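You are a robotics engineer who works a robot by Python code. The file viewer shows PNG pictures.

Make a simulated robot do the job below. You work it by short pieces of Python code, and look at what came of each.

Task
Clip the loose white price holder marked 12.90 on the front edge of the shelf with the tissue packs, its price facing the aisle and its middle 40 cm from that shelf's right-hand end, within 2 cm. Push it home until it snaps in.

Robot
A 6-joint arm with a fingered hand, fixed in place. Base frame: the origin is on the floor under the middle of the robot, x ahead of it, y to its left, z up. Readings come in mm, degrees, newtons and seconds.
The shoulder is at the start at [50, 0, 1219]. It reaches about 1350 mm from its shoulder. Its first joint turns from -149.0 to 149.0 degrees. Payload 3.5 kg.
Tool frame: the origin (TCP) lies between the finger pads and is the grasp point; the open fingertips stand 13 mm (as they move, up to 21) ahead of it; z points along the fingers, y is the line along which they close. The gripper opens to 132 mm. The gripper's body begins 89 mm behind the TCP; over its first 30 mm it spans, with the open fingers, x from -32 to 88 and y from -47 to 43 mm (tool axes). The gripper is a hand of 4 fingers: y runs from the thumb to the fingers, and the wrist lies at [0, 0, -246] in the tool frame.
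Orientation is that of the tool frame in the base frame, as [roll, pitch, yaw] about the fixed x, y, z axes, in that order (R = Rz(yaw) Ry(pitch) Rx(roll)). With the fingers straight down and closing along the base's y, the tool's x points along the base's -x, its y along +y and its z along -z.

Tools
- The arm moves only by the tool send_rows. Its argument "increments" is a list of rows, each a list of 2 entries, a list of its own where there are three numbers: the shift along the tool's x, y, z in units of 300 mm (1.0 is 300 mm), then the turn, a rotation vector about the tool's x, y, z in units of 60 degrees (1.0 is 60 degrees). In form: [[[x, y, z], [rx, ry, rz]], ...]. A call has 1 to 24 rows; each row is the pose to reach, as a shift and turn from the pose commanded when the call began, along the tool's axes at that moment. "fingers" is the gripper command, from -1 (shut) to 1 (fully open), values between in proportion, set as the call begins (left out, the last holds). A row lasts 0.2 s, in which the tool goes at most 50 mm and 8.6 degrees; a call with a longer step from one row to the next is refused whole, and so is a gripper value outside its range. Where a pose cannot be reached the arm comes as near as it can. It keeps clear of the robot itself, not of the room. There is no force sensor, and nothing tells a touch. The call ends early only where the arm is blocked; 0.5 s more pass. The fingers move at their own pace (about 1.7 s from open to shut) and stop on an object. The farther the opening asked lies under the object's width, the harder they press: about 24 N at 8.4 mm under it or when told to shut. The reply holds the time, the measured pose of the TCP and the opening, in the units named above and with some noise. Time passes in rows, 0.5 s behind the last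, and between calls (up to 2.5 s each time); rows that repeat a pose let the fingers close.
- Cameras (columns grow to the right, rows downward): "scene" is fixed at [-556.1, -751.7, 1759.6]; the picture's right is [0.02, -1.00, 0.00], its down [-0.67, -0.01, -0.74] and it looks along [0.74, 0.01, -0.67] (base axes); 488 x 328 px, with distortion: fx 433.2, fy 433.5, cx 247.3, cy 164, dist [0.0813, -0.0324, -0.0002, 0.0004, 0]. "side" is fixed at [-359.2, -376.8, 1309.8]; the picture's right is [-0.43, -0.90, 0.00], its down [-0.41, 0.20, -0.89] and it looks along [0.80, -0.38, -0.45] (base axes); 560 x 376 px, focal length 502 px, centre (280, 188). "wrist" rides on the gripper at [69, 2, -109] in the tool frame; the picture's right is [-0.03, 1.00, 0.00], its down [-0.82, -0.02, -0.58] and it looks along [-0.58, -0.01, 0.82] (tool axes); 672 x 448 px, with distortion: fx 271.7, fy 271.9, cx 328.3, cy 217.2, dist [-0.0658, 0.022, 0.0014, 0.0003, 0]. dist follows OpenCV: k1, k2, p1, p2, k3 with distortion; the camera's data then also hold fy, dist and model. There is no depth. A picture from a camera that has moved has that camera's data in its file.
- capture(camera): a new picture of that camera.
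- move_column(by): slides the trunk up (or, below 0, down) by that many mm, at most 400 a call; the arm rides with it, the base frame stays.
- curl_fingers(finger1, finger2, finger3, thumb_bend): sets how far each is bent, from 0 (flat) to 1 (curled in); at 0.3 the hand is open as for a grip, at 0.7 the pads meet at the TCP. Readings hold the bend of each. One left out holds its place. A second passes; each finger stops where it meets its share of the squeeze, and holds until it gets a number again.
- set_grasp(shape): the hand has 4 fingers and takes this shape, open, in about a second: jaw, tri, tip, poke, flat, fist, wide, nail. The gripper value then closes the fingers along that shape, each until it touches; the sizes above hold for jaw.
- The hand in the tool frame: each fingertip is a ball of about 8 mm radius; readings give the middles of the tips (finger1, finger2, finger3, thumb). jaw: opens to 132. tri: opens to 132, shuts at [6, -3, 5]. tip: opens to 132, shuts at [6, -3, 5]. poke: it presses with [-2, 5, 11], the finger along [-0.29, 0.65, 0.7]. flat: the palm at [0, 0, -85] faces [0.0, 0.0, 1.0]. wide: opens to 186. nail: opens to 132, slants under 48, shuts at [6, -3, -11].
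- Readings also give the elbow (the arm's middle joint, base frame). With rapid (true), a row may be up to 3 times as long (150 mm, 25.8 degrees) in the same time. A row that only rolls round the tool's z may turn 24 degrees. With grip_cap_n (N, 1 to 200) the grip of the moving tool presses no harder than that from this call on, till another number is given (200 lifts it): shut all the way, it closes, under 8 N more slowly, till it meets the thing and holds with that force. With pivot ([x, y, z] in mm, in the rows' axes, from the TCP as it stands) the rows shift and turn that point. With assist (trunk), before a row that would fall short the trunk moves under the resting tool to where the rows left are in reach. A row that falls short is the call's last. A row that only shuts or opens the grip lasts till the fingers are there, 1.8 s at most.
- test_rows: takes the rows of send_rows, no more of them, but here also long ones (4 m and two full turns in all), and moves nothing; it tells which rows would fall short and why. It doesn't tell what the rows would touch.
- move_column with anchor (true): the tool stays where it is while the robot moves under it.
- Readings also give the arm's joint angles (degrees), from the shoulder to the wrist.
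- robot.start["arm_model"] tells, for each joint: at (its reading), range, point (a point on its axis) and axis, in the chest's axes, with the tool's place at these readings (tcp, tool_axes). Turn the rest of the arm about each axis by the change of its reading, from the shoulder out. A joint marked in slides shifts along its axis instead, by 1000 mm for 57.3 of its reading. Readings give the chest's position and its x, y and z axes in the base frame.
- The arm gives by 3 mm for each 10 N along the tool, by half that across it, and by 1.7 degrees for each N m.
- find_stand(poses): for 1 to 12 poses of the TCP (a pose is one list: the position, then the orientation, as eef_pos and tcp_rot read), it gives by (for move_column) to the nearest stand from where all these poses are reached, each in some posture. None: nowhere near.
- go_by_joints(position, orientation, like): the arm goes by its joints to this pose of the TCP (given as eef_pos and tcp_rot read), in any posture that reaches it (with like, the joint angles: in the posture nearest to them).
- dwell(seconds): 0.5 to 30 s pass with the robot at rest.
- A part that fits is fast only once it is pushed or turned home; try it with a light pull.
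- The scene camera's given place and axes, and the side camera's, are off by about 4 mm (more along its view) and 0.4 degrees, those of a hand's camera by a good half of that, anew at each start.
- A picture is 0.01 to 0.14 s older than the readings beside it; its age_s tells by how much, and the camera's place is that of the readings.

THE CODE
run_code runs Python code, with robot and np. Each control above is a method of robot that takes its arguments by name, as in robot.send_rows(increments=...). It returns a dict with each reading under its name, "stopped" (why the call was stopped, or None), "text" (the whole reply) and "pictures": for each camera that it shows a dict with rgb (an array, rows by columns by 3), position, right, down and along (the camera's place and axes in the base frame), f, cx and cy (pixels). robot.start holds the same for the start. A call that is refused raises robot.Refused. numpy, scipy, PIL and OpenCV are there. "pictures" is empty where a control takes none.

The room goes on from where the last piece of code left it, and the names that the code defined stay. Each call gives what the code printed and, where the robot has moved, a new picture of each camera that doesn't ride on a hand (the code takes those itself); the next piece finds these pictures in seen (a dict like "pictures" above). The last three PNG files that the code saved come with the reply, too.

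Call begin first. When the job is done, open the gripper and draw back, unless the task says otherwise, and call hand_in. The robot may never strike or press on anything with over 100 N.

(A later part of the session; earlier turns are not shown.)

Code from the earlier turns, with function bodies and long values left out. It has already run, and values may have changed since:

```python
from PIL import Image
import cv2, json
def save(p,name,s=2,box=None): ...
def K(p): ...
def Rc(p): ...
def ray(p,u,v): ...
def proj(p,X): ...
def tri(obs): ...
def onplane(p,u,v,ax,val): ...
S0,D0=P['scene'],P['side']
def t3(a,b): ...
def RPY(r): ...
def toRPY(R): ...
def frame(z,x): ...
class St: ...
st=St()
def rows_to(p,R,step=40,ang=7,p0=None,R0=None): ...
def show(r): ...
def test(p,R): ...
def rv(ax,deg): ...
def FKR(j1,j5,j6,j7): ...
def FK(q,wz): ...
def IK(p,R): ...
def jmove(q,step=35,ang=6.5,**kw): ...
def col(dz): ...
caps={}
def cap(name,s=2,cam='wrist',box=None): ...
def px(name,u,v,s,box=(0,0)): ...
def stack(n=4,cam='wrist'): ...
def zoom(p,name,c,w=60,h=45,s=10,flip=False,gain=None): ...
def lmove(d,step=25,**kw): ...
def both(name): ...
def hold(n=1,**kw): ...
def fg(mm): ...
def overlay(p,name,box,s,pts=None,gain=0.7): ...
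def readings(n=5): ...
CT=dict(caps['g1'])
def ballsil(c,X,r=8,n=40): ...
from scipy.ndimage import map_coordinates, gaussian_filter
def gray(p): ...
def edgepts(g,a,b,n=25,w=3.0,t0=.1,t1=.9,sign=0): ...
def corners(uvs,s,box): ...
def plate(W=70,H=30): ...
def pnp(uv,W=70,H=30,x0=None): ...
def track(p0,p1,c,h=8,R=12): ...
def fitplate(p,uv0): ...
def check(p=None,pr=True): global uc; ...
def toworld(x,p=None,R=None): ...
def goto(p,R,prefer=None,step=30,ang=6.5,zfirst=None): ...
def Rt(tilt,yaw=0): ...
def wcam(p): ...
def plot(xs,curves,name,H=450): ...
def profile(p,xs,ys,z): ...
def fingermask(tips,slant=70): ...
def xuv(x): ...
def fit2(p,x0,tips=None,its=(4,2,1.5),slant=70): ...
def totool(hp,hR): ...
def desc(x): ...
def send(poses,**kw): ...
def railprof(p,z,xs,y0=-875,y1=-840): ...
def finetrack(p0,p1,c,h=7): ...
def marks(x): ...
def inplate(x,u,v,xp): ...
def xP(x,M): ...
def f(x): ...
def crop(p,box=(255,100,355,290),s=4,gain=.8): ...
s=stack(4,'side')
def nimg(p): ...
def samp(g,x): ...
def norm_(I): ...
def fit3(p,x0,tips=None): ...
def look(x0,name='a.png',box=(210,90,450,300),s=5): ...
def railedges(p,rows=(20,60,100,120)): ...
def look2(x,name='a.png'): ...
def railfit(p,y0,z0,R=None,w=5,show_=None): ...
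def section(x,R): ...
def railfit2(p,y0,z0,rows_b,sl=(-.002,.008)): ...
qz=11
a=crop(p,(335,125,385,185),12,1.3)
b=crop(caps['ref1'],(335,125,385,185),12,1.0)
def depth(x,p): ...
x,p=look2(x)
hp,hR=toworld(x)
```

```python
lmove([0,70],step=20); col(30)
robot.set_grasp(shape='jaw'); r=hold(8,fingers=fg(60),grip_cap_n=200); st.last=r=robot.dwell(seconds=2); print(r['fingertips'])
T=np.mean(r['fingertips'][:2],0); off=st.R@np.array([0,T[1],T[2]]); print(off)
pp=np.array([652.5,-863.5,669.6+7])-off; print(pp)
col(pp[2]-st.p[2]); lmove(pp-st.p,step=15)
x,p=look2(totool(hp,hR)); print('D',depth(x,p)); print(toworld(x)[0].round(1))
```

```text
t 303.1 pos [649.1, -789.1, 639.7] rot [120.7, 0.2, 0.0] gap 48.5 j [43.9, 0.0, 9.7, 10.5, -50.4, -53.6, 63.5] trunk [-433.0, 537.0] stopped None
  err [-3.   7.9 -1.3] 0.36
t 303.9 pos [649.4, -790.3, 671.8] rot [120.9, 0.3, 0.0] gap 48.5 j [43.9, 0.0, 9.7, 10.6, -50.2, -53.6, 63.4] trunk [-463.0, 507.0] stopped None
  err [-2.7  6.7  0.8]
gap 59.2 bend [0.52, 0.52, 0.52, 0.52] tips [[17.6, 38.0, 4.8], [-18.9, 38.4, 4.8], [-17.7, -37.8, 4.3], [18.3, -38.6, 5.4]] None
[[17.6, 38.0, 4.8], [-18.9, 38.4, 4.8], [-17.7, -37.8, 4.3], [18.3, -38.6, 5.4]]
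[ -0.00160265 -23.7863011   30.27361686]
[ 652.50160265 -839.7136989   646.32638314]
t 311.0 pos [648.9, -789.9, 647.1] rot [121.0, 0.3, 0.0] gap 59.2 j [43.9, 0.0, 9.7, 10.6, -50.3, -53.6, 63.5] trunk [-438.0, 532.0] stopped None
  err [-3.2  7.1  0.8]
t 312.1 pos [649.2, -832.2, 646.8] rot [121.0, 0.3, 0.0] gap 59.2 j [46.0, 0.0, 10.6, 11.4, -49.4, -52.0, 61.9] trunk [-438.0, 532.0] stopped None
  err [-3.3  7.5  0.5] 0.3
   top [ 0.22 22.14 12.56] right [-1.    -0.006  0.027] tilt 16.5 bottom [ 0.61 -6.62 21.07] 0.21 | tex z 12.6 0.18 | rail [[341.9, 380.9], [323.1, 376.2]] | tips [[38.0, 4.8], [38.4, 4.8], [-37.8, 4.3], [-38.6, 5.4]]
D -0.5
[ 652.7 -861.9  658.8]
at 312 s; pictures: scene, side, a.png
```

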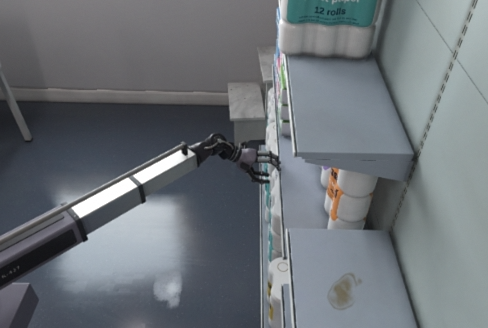

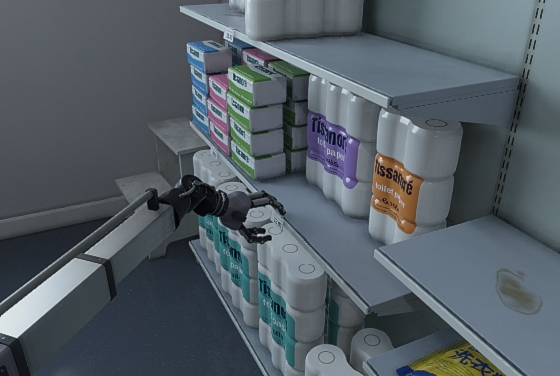

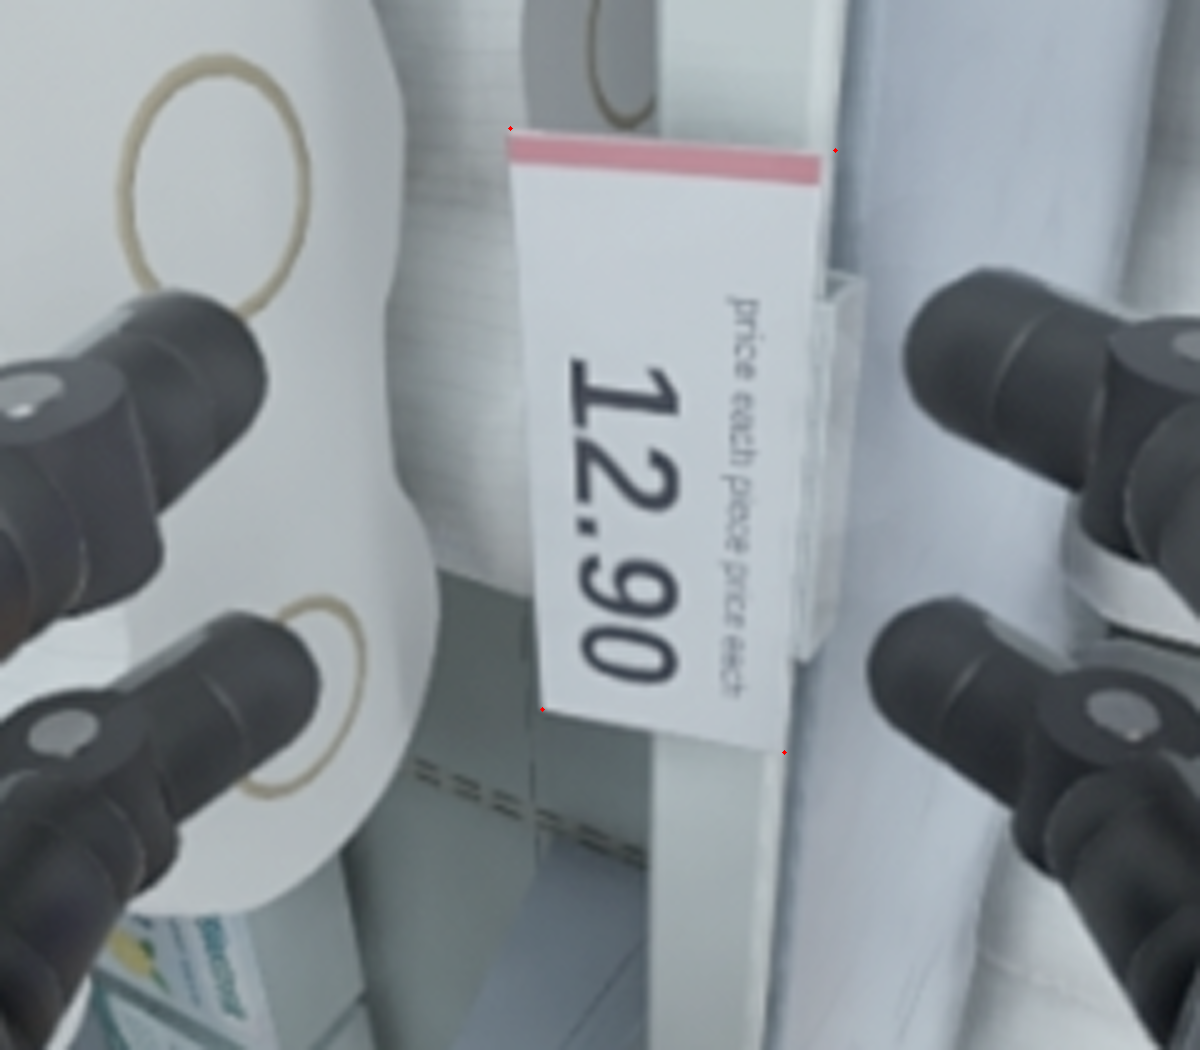

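```python
def meas(x0,name='a.png'):
    p=stack(3); x,e=fit3(p,x0); uv=xuv(x)
    g=gaussian_filter(p['rgb'][:,:,0].astype(float),.6)
    def edge(v,u0):
        v=int(v); d=np.gradient(g[v-2:v+3].mean(0)); a=int(u0)-8; i=a+np.argmin(d[a:a+24]); y0,y1,y2=-d[i-1:i+2]; return i+.5*(y0-y2)/(y0-2*y1+y2)
    a=np.array([edge(uv[3][1]-8,uv[3][0]),int(uv[3][1]-8)]); b=np.array([edge(uv[0][1]+10,uv[0][0]),int(uv[0][1]+10)])
    D=[a[0]+(b[0]-a[0])*(q[1]-a[1])/(b[1]-a[1])-q[0] for q in (uv[3],uv[0])]
    print('  ',desc(x),round(e,2),'| rail u',round(a[0],1),'D near/far',np.round(D,1),'| tips',[t[1:] for t in st.last['fingertips'][:2]])
    if name: overlay(dict(CT,rgb=p['rgb']),name,(260,80,460,280),5,xP(x,plate()))
    return x,p
x,p=meas(totool(hp,hR),None)
for dz in (-5,-2,-1.5,-1.5):
    col(dz); x0=x.copy(); x0[:3]-=st.R.T@np.array([0,0,dz])*.7; x,p=meas(x0)
```

```text
top [-0.11 21.42 12.57] right [-1.    -0.     0.014] tilt 19.0 bottom [ 0.04 -6.94 22.34] 0.18 | rail u 376.8 D near/far [1.8 0.9] | tips [[38.0, 4.8], [38.4, 4.8]]
t 312.9 pos [650.1, -831.3, 641.9] rot [121.0, 0.3, 0.0] gap 59.2 j [46.0, 0.0, 10.6, 11.4, -49.3, -52.1, 61.8] trunk [-433.0, 537.0] stopped None
  err [-2.4  8.4  0.6]
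   top [-0.1 26.   9.7] right [-1.     0.     0.015] tilt 19.2 bottom [ 0.04 -2.33 19.57] 0.18 | rail u 388.1 D near/far [1.2 0.2] | tips [[38.0, 4.8], [38.4, 4.8]]
t 313.7 pos [651.0, -832.9, 639.0] rot [121.0, 0.3, 0.0] gap 59.6 j [46.0, 0.0, 10.6, 11.4, -49.3, -52.0, 61.8] trunk [-431.0, 539.0] stopped None
  err [-1.5  6.8 -0.3]
   top [-0.13 27.08  8.61] right [-1.     0.     0.016] tilt 19.1 bottom [ 0.02 -1.26 18.45] 0.18 | rail u 391.0 D near/far [1.2 0.4] | tips [[38.0, 4.8], [38.4, 4.8]]
t 314.5 pos [651.0, -832.7, 638.6] rot [121.2, 0.3, 0.1] gap 59.8 j [46.0, 0.0, 10.6, 11.4, -49.1, -52.1, 61.7] trunk [-429.0, 541.0] stopped None
  err [-1.5  7.   0.8]
   top [-0.26 27.69  8.74] right [-1.    -0.     0.013] tilt 19.3 bottom [-0.13 -0.62 18.66] 0.18 | rail u 392.4 D near/far [1.1 0.4] | tips [[39.3, 4.7], [38.4, 4.8]]
t 315.3 pos [650.1, -832.6, 638.0] rot [121.0, 0.2, 0.0] gap 60.4 j [46.0, 0.0, 10.6, 11.4, -49.3, -52.0, 61.8] trunk [-428.0, 542.0] stopped None
  err [-2.4  7.1  1.7]
   top [-0.22 29.07  8.13] right [-1.    -0.004  0.02 ] tilt 19.3 bottom [ 0.1   0.75 18.03] 0.19 | rail u 395.9 D near/far [0.7 0.5] | tips [[39.3, 4.7], [39.4, 5.5]]
at 315 s; pictures: scene, side, a.png
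```

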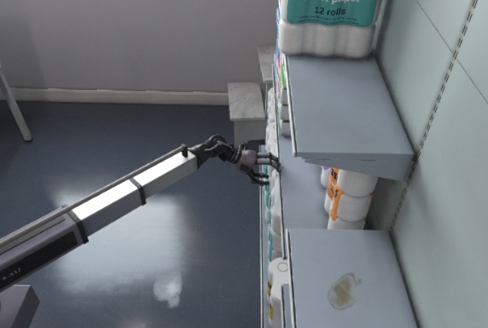

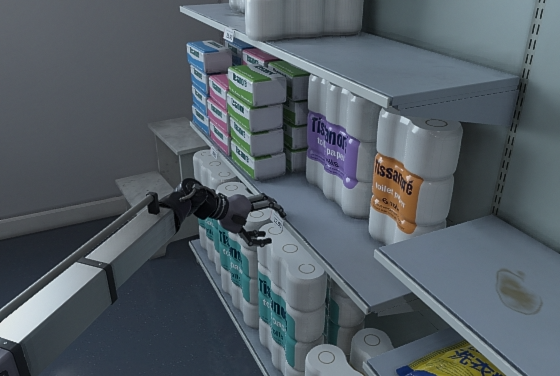

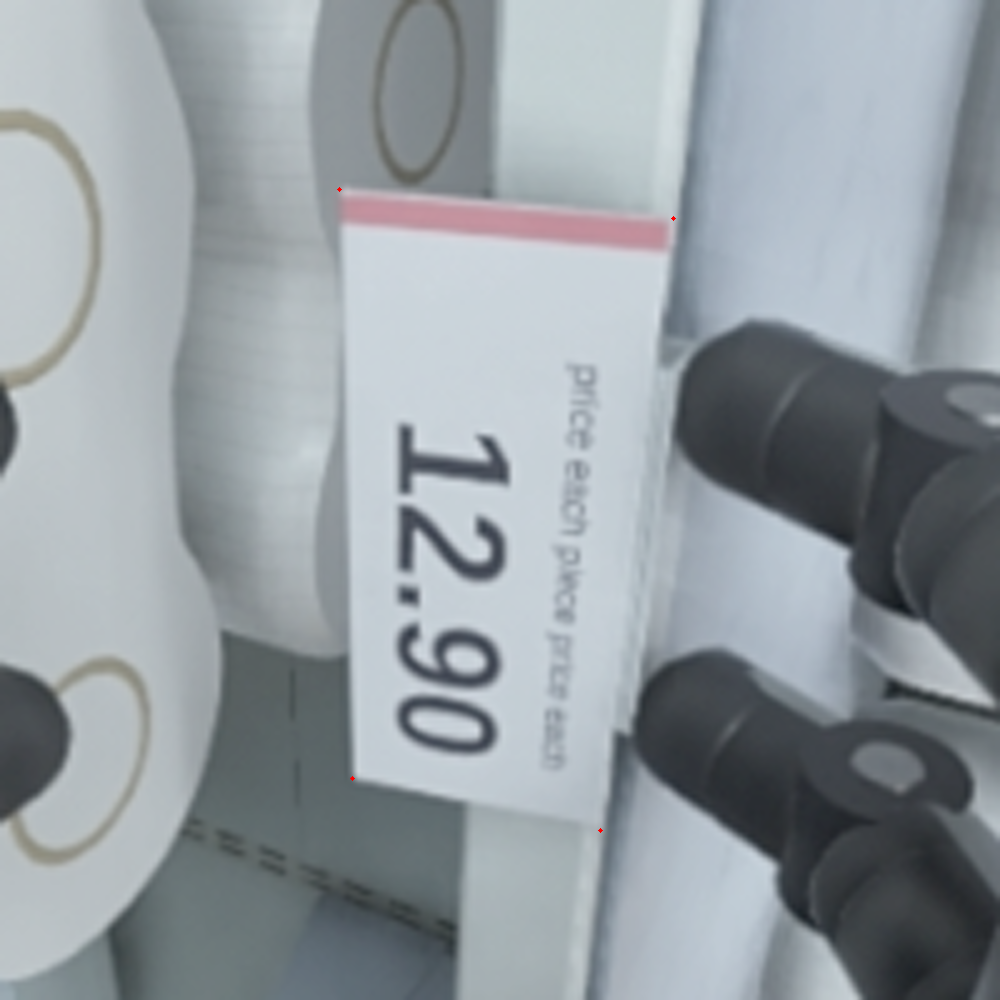

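```python
def meas(x0,name='a.png'):
    global lastD
    p=stack(3); x,e=fit3(p,x0); uv=xuv(x)
    g=gaussian_filter(p['rgb'][:,:,0].astype(float),.6)
    def edge(v,u0):
        v=int(v); d=np.gradient(g[v-2:v+3].mean(0)); a=int(u0)-8; i=a+np.argmin(d[a:a+24]); y0,y1,y2=-d[i-1:i+2]; return i+.5*(y0-y2)/(y0-2*y1+y2)
    a=np.array([edge(uv[3][1]-8,uv[3][0]),int(uv[3][1]-8)]); b=np.array([edge(uv[0][1]+10,uv[0][0]),int(uv[0][1]+10)])
    lastD=D=np.array([a[0]+(b[0]-a[0])*(q[1]-a[1])/(b[1]-a[1])-q[0] for q in (uv[3],uv[0])])
    print('  ',desc(x),round(e,2),'| rail u',round(a[0],1),'D near/far',np.round(D,1),'| tips',[t[1:] for t in st.last['fingertips'][:2]])
    if name: overlay(dict(CT,rgb=p['rgb']),name,(260,80,460,280),5,xP(x,plate()))
    return x,p
for dz in (-1.5,-1.5,-1.5):
    col(dz); x0=x.copy(); x0[:3]-=st.R.T@np.array([0,0,dz])*.4; x,p=meas(x0)
    if lastD.mean()>3: break
```

```text
t 316.1 pos [650.3, -832.4, 636.3] rot [120.7, 0.3, 0.1] gap 60.7 j [46.0, 0.0, 10.6, 11.4, -49.5, -51.9, 61.9] trunk [-426.0, 544.0] stopped None
  err [-2.2  7.3  1.5]
   top [-0.18 29.51  7.99] right [-1.    -0.002  0.017] tilt 19.1 bottom [ 0.04  1.16 17.8 ] 0.18 | rail u 397.5 D near/far [1.4 0.7] | tips [[40.2, 4.9], [39.4, 5.5]]
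t 316.9 pos [649.9, -831.1, 635.9] rot [120.6, 0.3, 0.0] gap 60.5 j [45.9, 0.0, 10.6, 11.4, -49.6, -51.9, 62.0] trunk [-425.0, 545.0] stopped None
  err [-2.6  8.6  2.6]
   top [-0.17 29.06  8.42] right [-1.    -0.004  0.013] tilt 19.0 bottom [ 0.08  0.69 18.19] 0.19 | rail u 400.1 D near/far [5.1 3.8] | tips [[39.5, 5.9], [39.4, 5.5]]
at 317 s; pictures: scene, side, a.png
```

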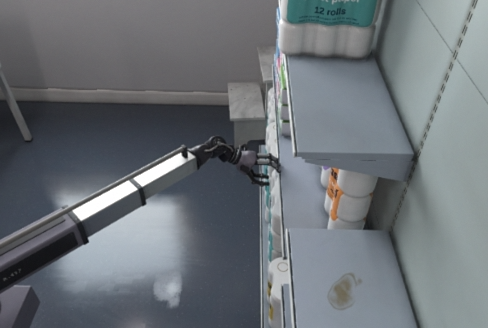

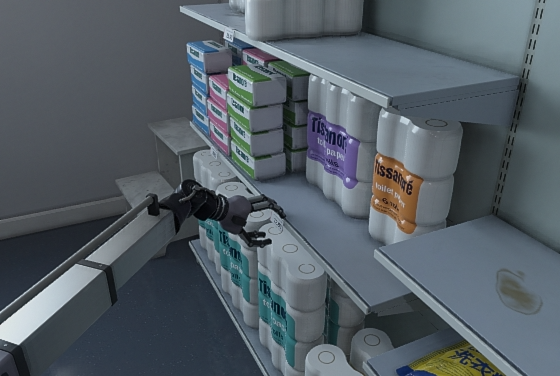

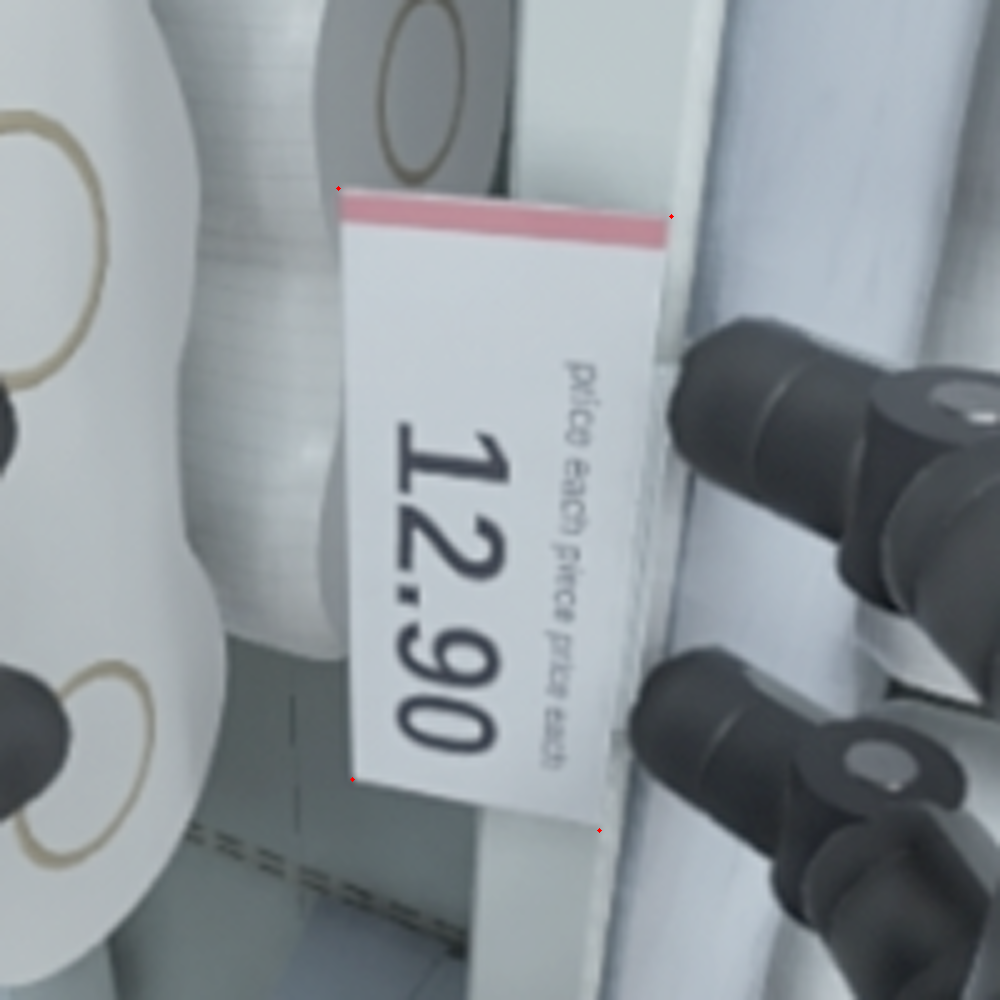

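```python
for dz in (-1.5,-1.5):
    col(dz); x0=x.copy(); x0[:3]-=st.R.T@np.array([0,0,dz])*.4; x,p=meas(x0,'b.png')
col(18)
x,p=meas(totool(hp-[0,0,1.5],hR))
hp2,hR2=toworld(x); print(hp2.round(1),hR2[:,0].round(3),np.degrees(np.arcsin(hR2[2,2])))
```

```text
t 317.6 pos [650.1, -832.2, 634.6] rot [120.5, 0.3, 0.1] gap 60.5 j [45.9, 0.0, 10.6, 11.4, -49.9, -51.8, 62.1] trunk [-423.0, 547.0] stopped None
  err [-2.4  7.5  2.8]
   top [-0.12 29.66  7.99] right [-1.    -0.004  0.015] tilt 18.6 bottom [ 0.14  1.22 17.56] 0.18 | rail u 402.1 D near/far [5.4 4.1] | tips [[39.1, 5.1], [39.4, 5.5]]
t 318.4 pos [650.1, -832.0, 634.2] rot [120.4, 0.3, 0.1] gap 60.2 j [45.9, 0.0, 10.6, 11.4, -49.7, -51.8, 61.9] trunk [-422.0, 548.0] stopped None
  err [-2.4  7.7  3.9]
   top [-0.2  30.03  7.97] right [-1.    -0.004  0.012] tilt 18.9 bottom [ 0.04  1.65 17.7 ] 0.18 | rail u 403.1 D near/far [5.6 4. ] | tips [[39.1, 5.1], [39.4, 5.5]]
t 319.4 pos [650.5, -832.8, 649.1] rot [120.9, 0.3, 0.1] gap 57.8 j [46.0, 0.0, 10.6, 11.4, -49.4, -52.0, 61.9] trunk [-440.0, 530.0] stopped None
  err [-2.   6.9  0.8]
   top [-0.04 17.93 14.26] right [-1.    -0.002  0.016] tilt 19.4 bottom [  0.18 -10.37  24.21] 0.19 | rail u 373.6 D near/far [6.8 4.7] | tips [[34.6, 4.9], [36.2, 6.0]]
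[ 652.5 -861.2  656.4] [-1.    -0.012 -0.01 ] 11.616987558590699
at 319 s; pictures: scene, side, b.png, a.png
```

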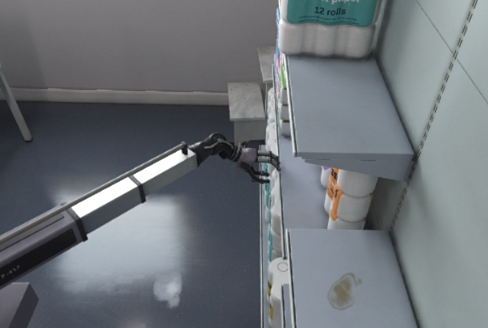

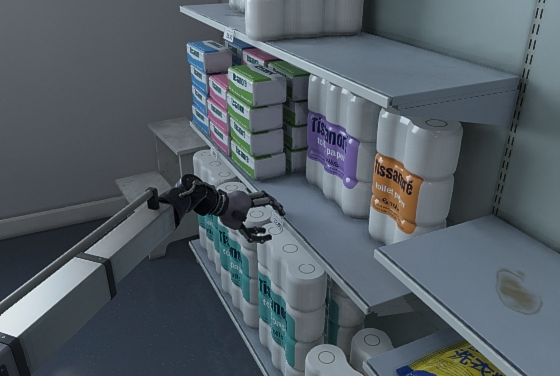

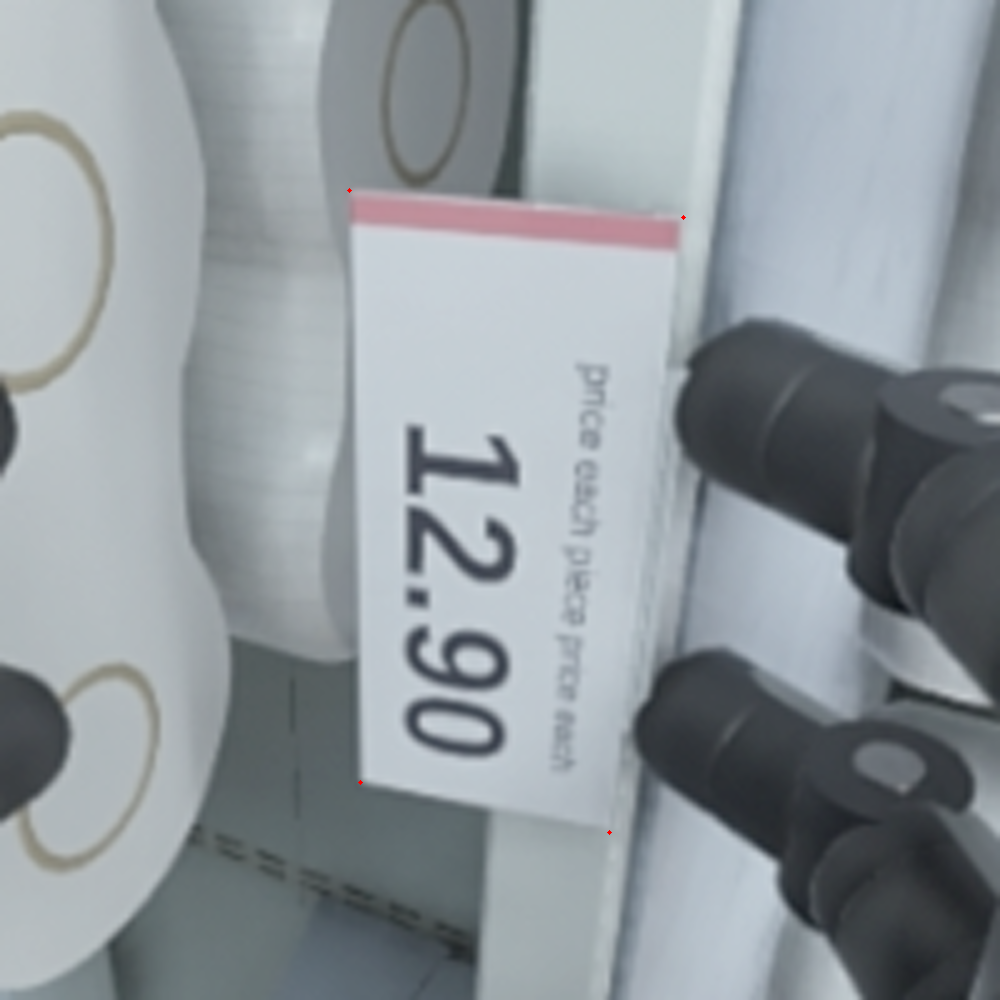

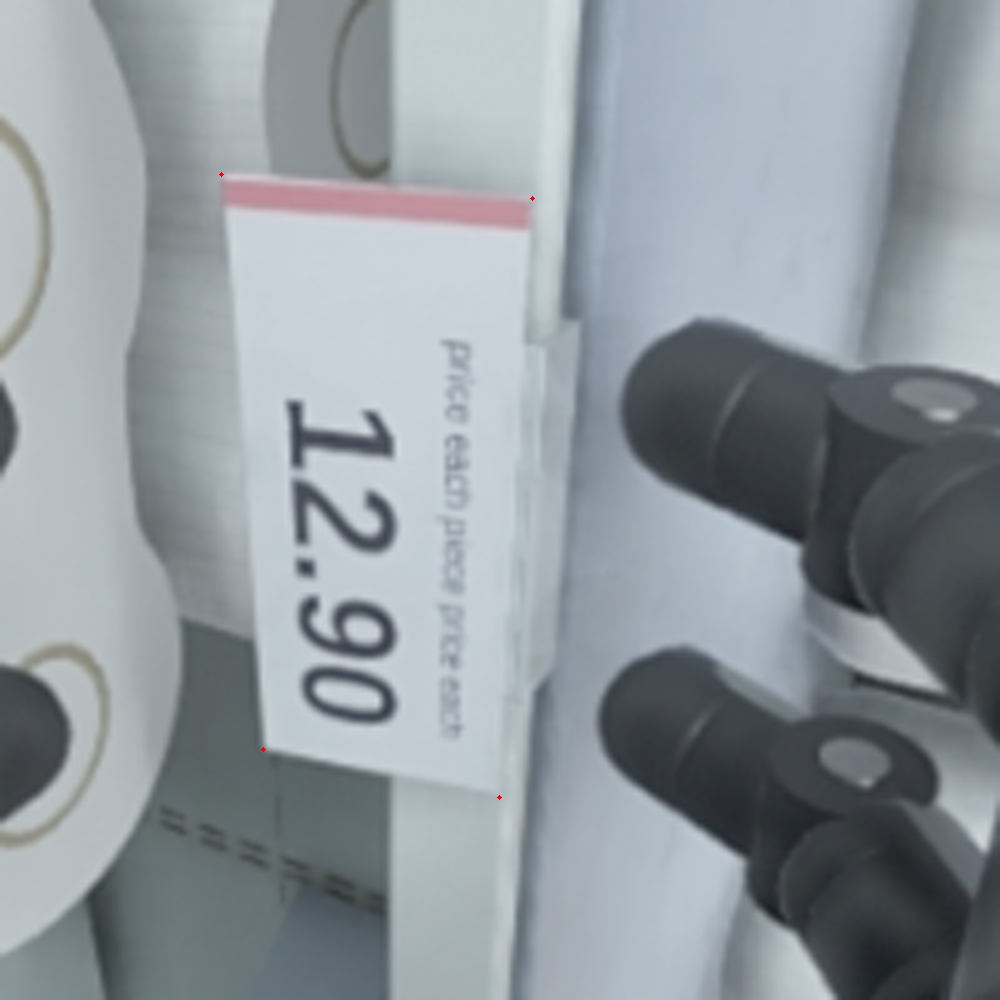

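```python
st.last=robot.dwell(seconds=1.5)
T=np.mean(st.last['fingertips'][2:],0); off=st.R@np.array([0,T[1],T[2]]); bot=hp2-30*hR2[:,1]; print(off,bot)
pp=np.array([652.5,bot[1]+1.0,bot[2]+0.7-8-6])-off; print(pp,st.p)
col(pp[2]-st.p[2]); lmove(pp-st.p,step=10)
x,p=meas(totool(hp2,hR2),None); print(st.last['fingertips'][2:])
for dz in (4,2,1.5,1.5):
    col(dz); x0=x.copy(); x0[:3]-=st.R.T@np.array([0,0,dz])*.8; x,p=meas(x0); print('   ',[t[1:] for t in st.last['fingertips'][2:]])
```

```text
[  0.0017416   15.51421697 -35.24303575] [ 652.68157694 -855.12760723  626.9692427 ]
[ 652.4982584  -869.64182419  648.91227845] [ 652.50160265 -839.7136989   648.32638314]
t 321.3 pos [650.6, -832.8, 649.2] rot [120.8, 0.4, 0.0] gap 59.0 j [46.0, 0.0, 10.6, 11.4, -49.4, -52.0, 61.8] trunk [-441.0, 529.0] stopped None
  err [-1.9  6.9  0.3]
t 322.4 pos [649.0, -863.8, 648.9] rot [121.1, 0.3, 0.1] gap 59.0 j [47.4, 0.0, 11.2, 12.1, -48.4, -51.1, 60.5] trunk [-441.0, 529.0] stopped None
  err [-3.5  5.8 -0. ] 0.34
   top [  0.     1.76 -11.26] right [-1.    -0.003  0.016] tilt 19.7 bottom [  0.26 -26.49  -1.18] 0.2 | rail u 340.2 D near/far [10.   6.6] | tips [[37.0, 5.5], [37.2, 5.2]]
[[-17.7, -37.8, 4.3], [18.3, -38.6, 5.4]]
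t 323.0 pos [650.5, -864.0, 654.3] rot [121.0, 0.3, 0.0] gap 59.0 j [47.4, 0.0, 11.2, 12.1, -48.6, -51.0, 60.6] trunk [-445.0, 525.0] stopped None
  err [-2.   5.6  1.4]
   top [ 0.06 -2.13 -9.  ] right [-1.    -0.003  0.016] tilt 19.4 bottom [  0.31 -30.42   0.97] 0.2 | rail u 329.8 D near/far [10.4  7. ] | tips [[37.0, 5.5], [37.2, 5.2]]
    [[-37.8, 4.3], [-38.6, 5.4]]
t 323.7 pos [649.9, -863.9, 655.0] rot [121.0, 0.3, 0.0] gap 59.5 j [47.4, 0.0, 11.2, 12.1, -48.5, -51.0, 60.6] trunk [-447.0, 523.0] stopped None
  err [-2.6  5.7  0.1]
   top [ 0.12 -3.69 -8.15] right [-1.    -0.004  0.018] tilt 19.3 bottom [  0.42 -32.01   1.75] 0.2 | rail u 325.8 D near/far [10.4  7. ] | tips [[37.0, 5.5], [37.2, 5.2]]
    [[-37.8, 4.3], [-38.6, 5.4]]
t 324.1 pos [649.8, -864.0, 655.4] rot [120.8, 0.3, 0.0] gap 59.7 j [47.4, 0.0, 11.2, 12.0, -48.7, -50.9, 60.7] trunk [-448.0, 522.0] stopped None
  err [-2.7  5.6 -1. ]
   top [ 0.23 -4.01 -8.1 ] right [-1.    -0.004  0.018] tilt 19.1 bottom [  0.53 -32.35   1.73] 0.2 | rail u 324.8 D near/far [10.3  6.9] | tips [[37.0, 5.5], [37.2, 5.2]]
    [[-37.8, 4.3], [-38.6, 5.4]]
t 324.6 pos [650.4, -863.4, 656.8] rot [120.8, 0.3, 0.0] gap 60.8 j [47.4, 0.0, 11.2, 12.1, -48.8, -50.9, 60.8] trunk [-450.0, 520.0] stopped None
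  err [-2.1  6.2 -1.1]
   top [ 0.2  -5.28 -7.5 ] right [-1.    -0.005  0.017] tilt 19.0 bottom [  0.51 -33.65   2.24] 0.2 | rail u 321.2 D near/far [10.  7.] | tips [[37.0, 5.5], [37.2, 5.2]]
    [[-39.2, 5.1], [-39.1, 4.9]]
at 325 s; pictures: scene, side, a.png
```

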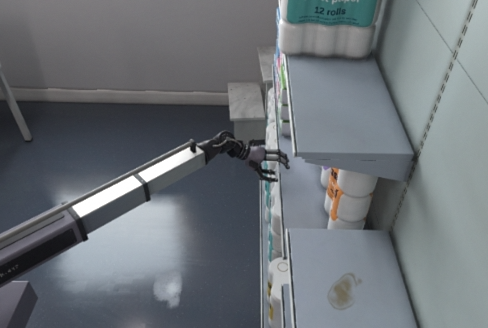

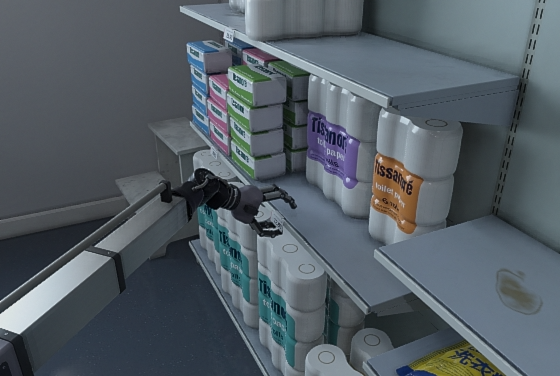

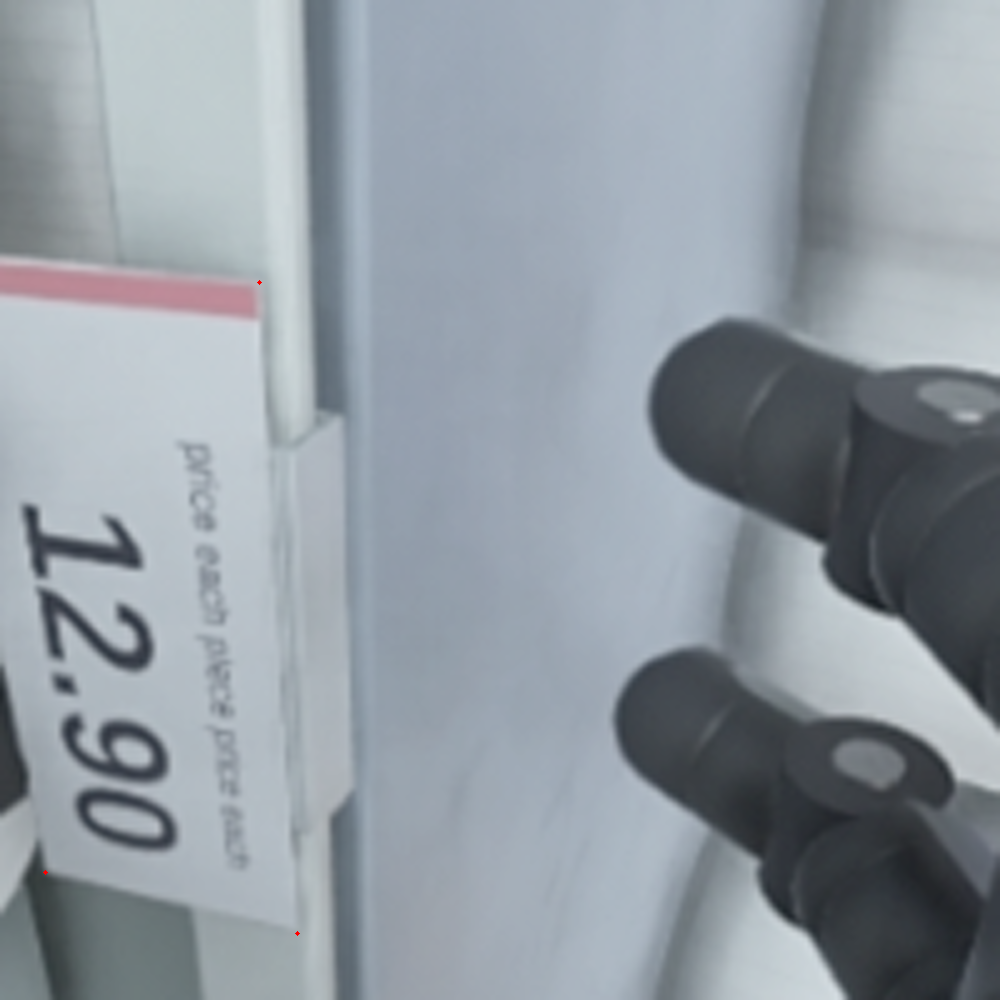

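```python
col(-9)
x0=x.copy(); x0[:3]=totool(hp2,hR2)[:3]; x,p=meas(x0,None)
lmove([0,80],step=15); col(690-st.p[2]); hold(5,fingers=1)
lmove([-55,0]); pH=stack(3); save(pH,'a.png',2); xH,e=fit3(pH,totool(hp2,hR2)); c=wcam(pH)
uv=xuv(xH); mid=proj(CT,xP(xH,np.array([[0,-15,0.]])))[0]
print('holder mid',onplane(c,*mid,1,-858).round(1),'measured-pose',onplane(pH,*mid,1,-852).round(1),e)
lmove([-400,0],step=35); pE=stack(3); save(pE,'b.png',2); cE=wcam(pE)
zoom(pE,'c.png',proj(cE,[251,-862,655])[0],w=30,h=25,s=14)
```

```text
t 325.4 pos [650.5, -863.7, 648.9] rot [120.9, 0.3, 0.0] gap 59.0 j [47.4, 0.0, 11.2, 12.1, -48.6, -51.0, 60.6] trunk [-441.0, 529.0] stopped None
  err [-2.   5.9 -0. ]
   top [  0.03   1.81 -11.79] right [-1.    -0.004  0.016] tilt 19.2 bottom [  0.29 -26.51  -1.91] 0.2 | rail u 340.0 D near/far [9.7 6.5] | tips [[37.0, 5.5], [37.2, 5.2]]
t 327.2 pos [650.5, -783.5, 649.6] rot [120.9, 0.3, 0.0] gap 59.6 j [43.6, 0.0, 9.6, 10.4, -50.5, -53.8, 63.7] trunk [-441.0, 529.0] stopped None
  err [-2.   6.1  0.7] 0.32
t 328.3 pos [649.8, -784.3, 690.1] rot [120.9, 0.3, 0.0] gap 59.6 j [43.6, 0.0, 9.6, 10.4, -50.5, -53.8, 63.8] trunk [-482.0, 488.0] stopped None
  err [-2.7  5.3  0.1]
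gap 130.9 bend [0.3, 0.3, 0.3, 0.3] tips [[18.3, 73.8, 5.0], [-18.2, 74.8, 4.8], [-18.0, -74.4, 4.9], [18.4, -73.5, 6.3]] None
t 331.5 pos [593.8, -783.7, 690.6] rot [121.0, 0.2, 0.1] gap 130.9 j [46.4, 0.0, 8.5, 9.3, -49.1, -51.6, 61.4] trunk [-482.0, 488.0] stopped None
  err [-3.7  5.9  0.6] 0.23
holder mid [ 652.4 -858.   642.2] measured-pose [ 650.9 -852.   639.8] 0.28987223095819353
t 334.5 pos [195.6, -784.2, 691.8] rot [120.4, 0.3, 0.2] gap 130.9 j [75.7, 0.0, 2.8, 3.5, -22.7, -33.3, 26.4] trunk [-482.0, 488.0] stopped None
  err [-1.9  5.4  1.8] 0.7
c.png box (307, 34, 367, 84) s 14
at 335 s; pictures: scene, side, a.png, b.png, c.png
```

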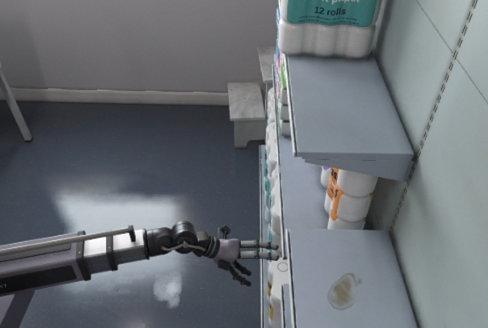

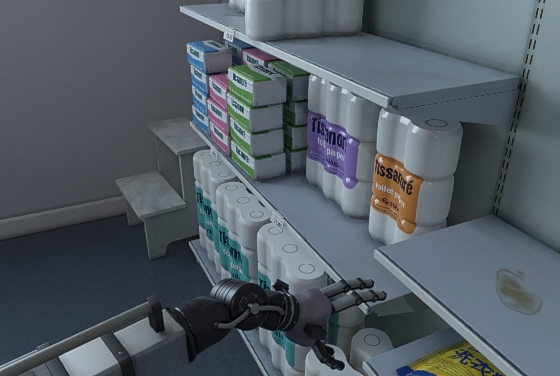

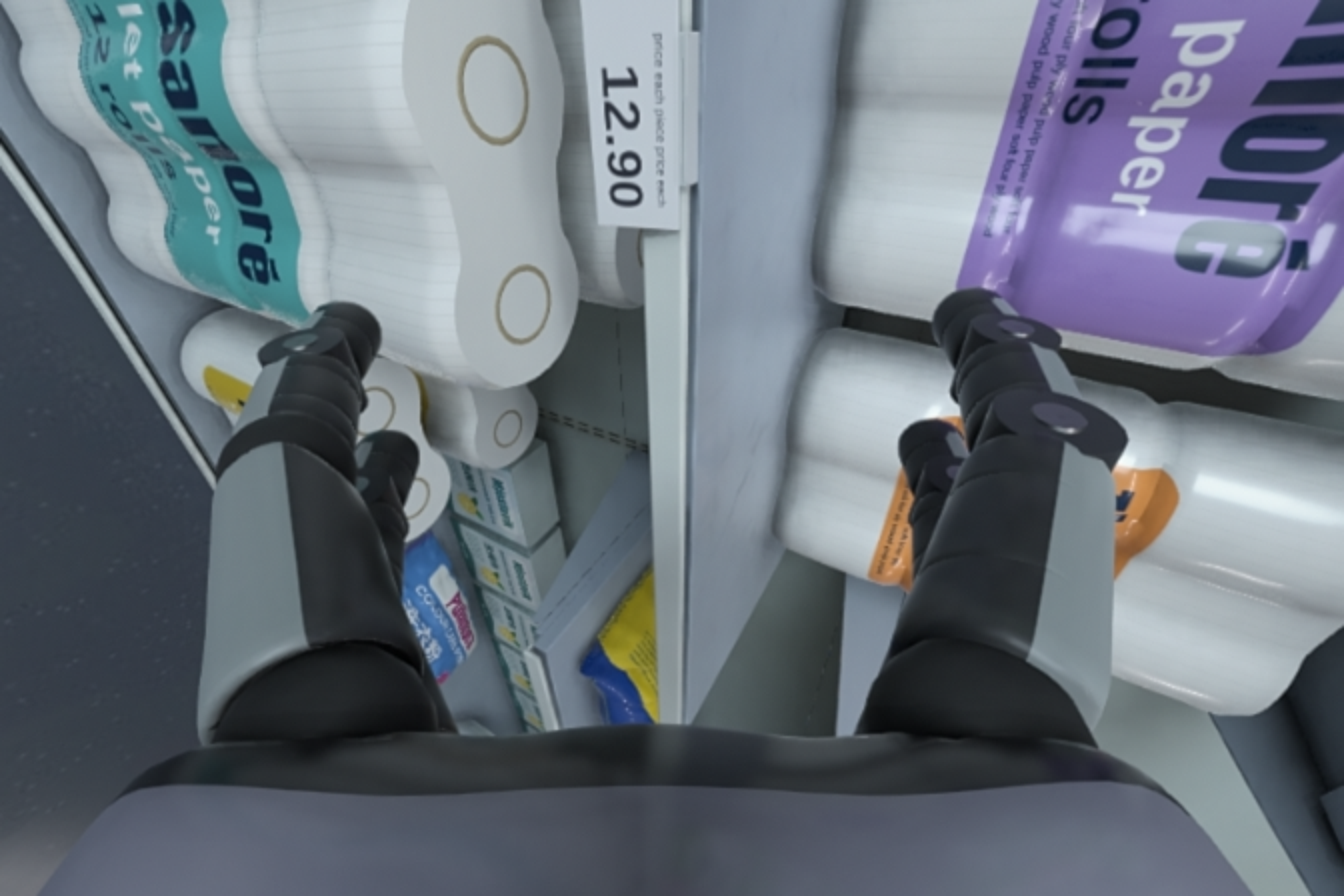

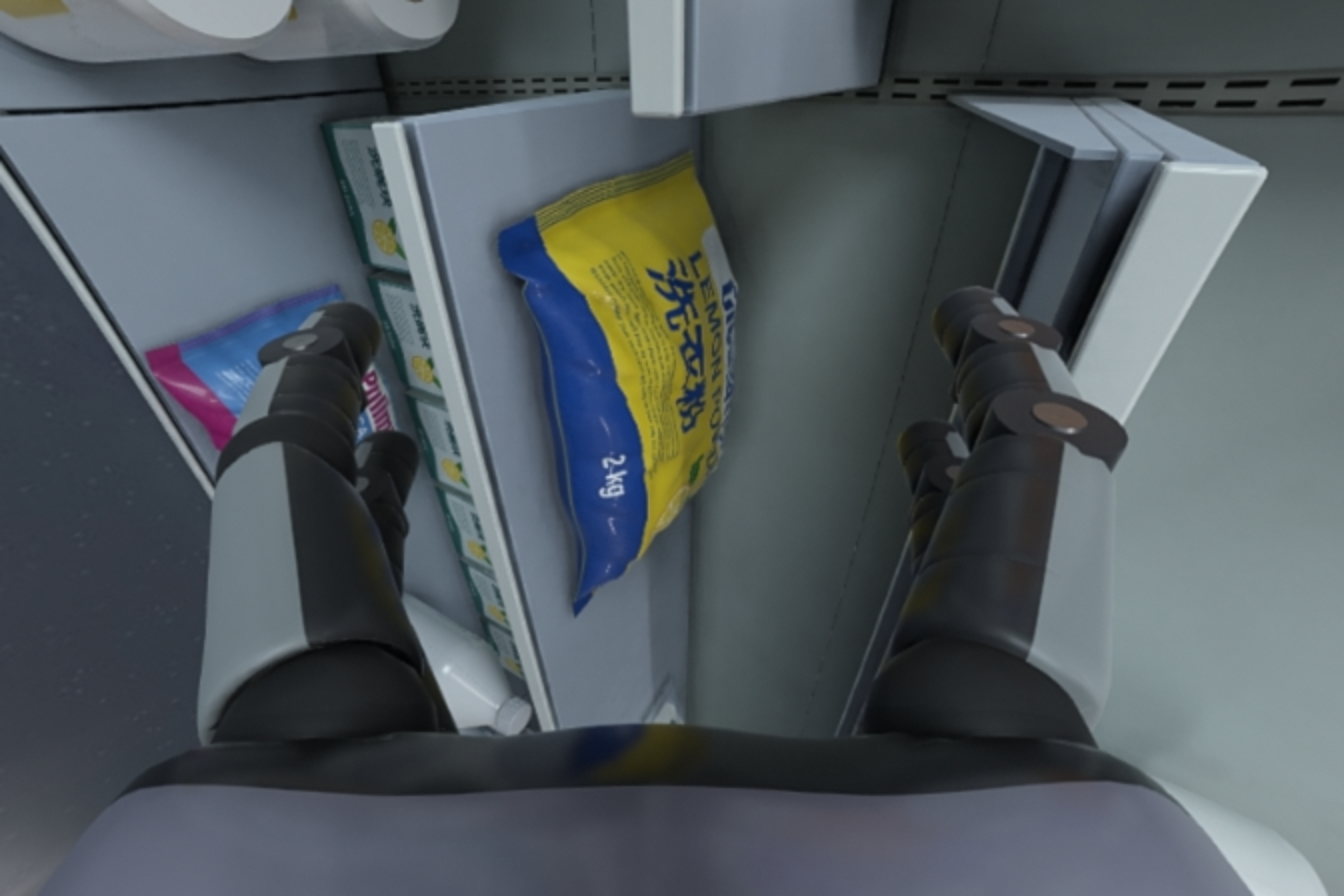

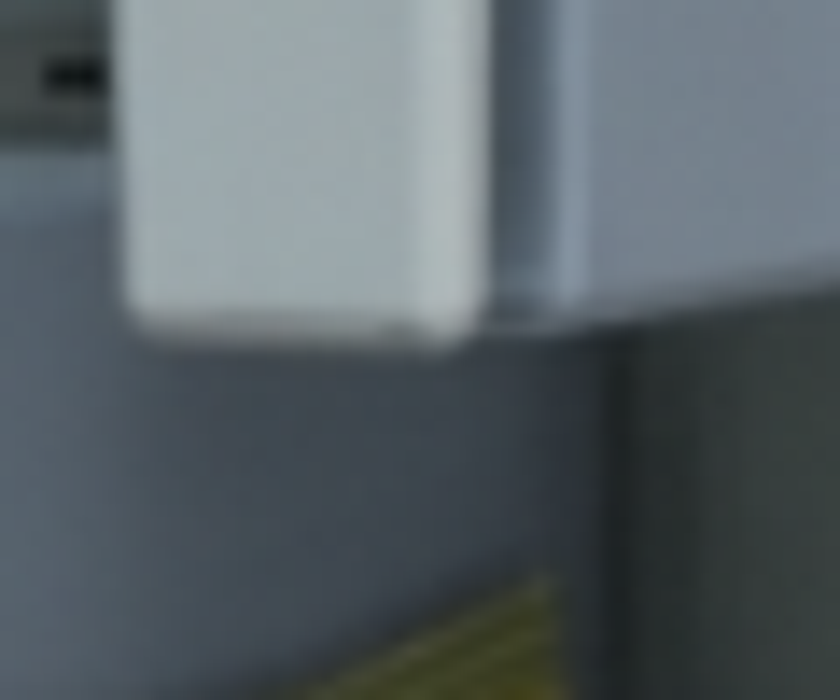

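```python
u,v=307+430/14-.5,34+348/14-.5
e1=onplane(cE,u,v,1,-862); e2=onplane(pE,u,v,1,-856); print(e1.round(1),e2.round(1),'distance',652.4-e1[0],650.9-e2[0])
jmove([76,520,st.q[2],st.q[3],st.q[4]]); col(350)
jmove([30,650,0,-90,-60])
st.last=robot.dwell(seconds=3)
s=stack(4,'side'); sc=stack(4,'scene')
Image.fromarray(np.hstack([cv2.resize(D0['rgb'][:,150:],None,fx=2,fy=2,interpolation=cv2.INTER_CUBIC),cv2.resize(s['rgb'][:,150:],None,fx=2,fy=2,interpolation=cv2.INTER_CUBIC)])).save('a.png')
zoom(s,'b.png',(265,195),w=70,h=60,s=7)
```

```text
[ 251.5 -862.   655. ] [ 251.5 -856.   656.8] distance 400.94535467583705 399.4356704667975
t 335.7 pos [171.6, -710.0, 691.6] rot [120.4, 0.1, -0.3] gap 131.2 j [76.0, 0.0, 0.6, 1.3, -23.0, -33.3, 26.7] trunk [-482.0, 488.0] stopped None
  err [-3.1  5.8  1.6] 0.61
t 340.1 pos [171.5, -710.0, 1040.7] rot [120.5, 0.3, -0.4] gap 131.2 j [76.0, 0.0, 0.6, 1.3, -23.0, -33.4, 26.7] trunk [-832.0, 138.0] stopped None
  err [-3.2  5.8  0.7]
!! t: 344.3
eef_pos: [558.2, -426.4, 925.1]
tcp_rot: [175.6, 10.8, 95.2]
finger_gap: 131.2
shape: jaw
bend: [0.3, 0.3, 0.3, 0.3]
fingertips: [[18.3, 73.8, 5.0], [-18.2, 74.8, 4.8], [-18.0, -74.4, 4.9], [18.4, -73.5, 6.3]]
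joint angles: [38.2, 0.0, 3.7, 4.3, -4.8, -79.5, -43.4]
elbow: [459.9, -320.5, 1170.7]
out of reach, approached as far as the arm can: row 19 (row 19: the arm can't take that pose from this posture; short by 10.0 mm and 2.0 degrees)
joints allow a turn about the tool's z of: [210.0, -130.0]
trunk travel left (down, up): [-832.0, 138.0]
chest position: [-0.5, -1.0, 1167.1]
chest axes: [[1.0, 0.0, 0.0], [0.0, 1.0, 0.0001], [0.0, -0.0001, 1.0]]
Traceback (most recent call last):
  File "code79", line 5, in <module>
    jmove([30,650,0,-90,-60])
    ~~~~~^^^^^^^^^^^^^^^^^^^^
  File "code4", line 37, in jmove
    r=send(ps[1:],**kw); st.q=q; return r
  File "code32", line 10, in send
    print('!!',r['text']); raise RuntimeError('off target')
                           ^^^^^^^^^^^^^^^^^^^^^^^^^^^^^^^^
RuntimeError: off target
at 344 s; pictures: scene, side
```

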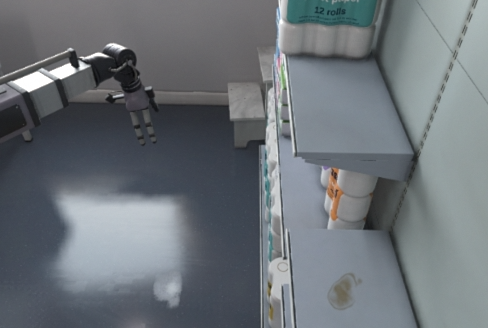

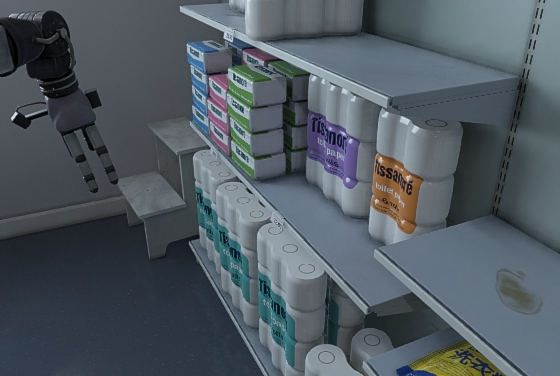

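```python
robot.dwell(seconds=3)
s=stack(4,'side')
Image.fromarray(np.hstack([cv2.resize(D0['rgb'][:,150:],None,fx=2,fy=2,interpolation=cv2.INTER_CUBIC),cv2.resize(s['rgb'][:,150:],None,fx=2,fy=2,interpolation=cv2.INTER_CUBIC)])).save('a.png')
zoom(s,'b.png',(265,195),w=70,h=60,s=7)
```

```text
b.png box (195, 135, 335, 255) s 7
at 347 s; pictures: scene, side, a.png, b.png
```

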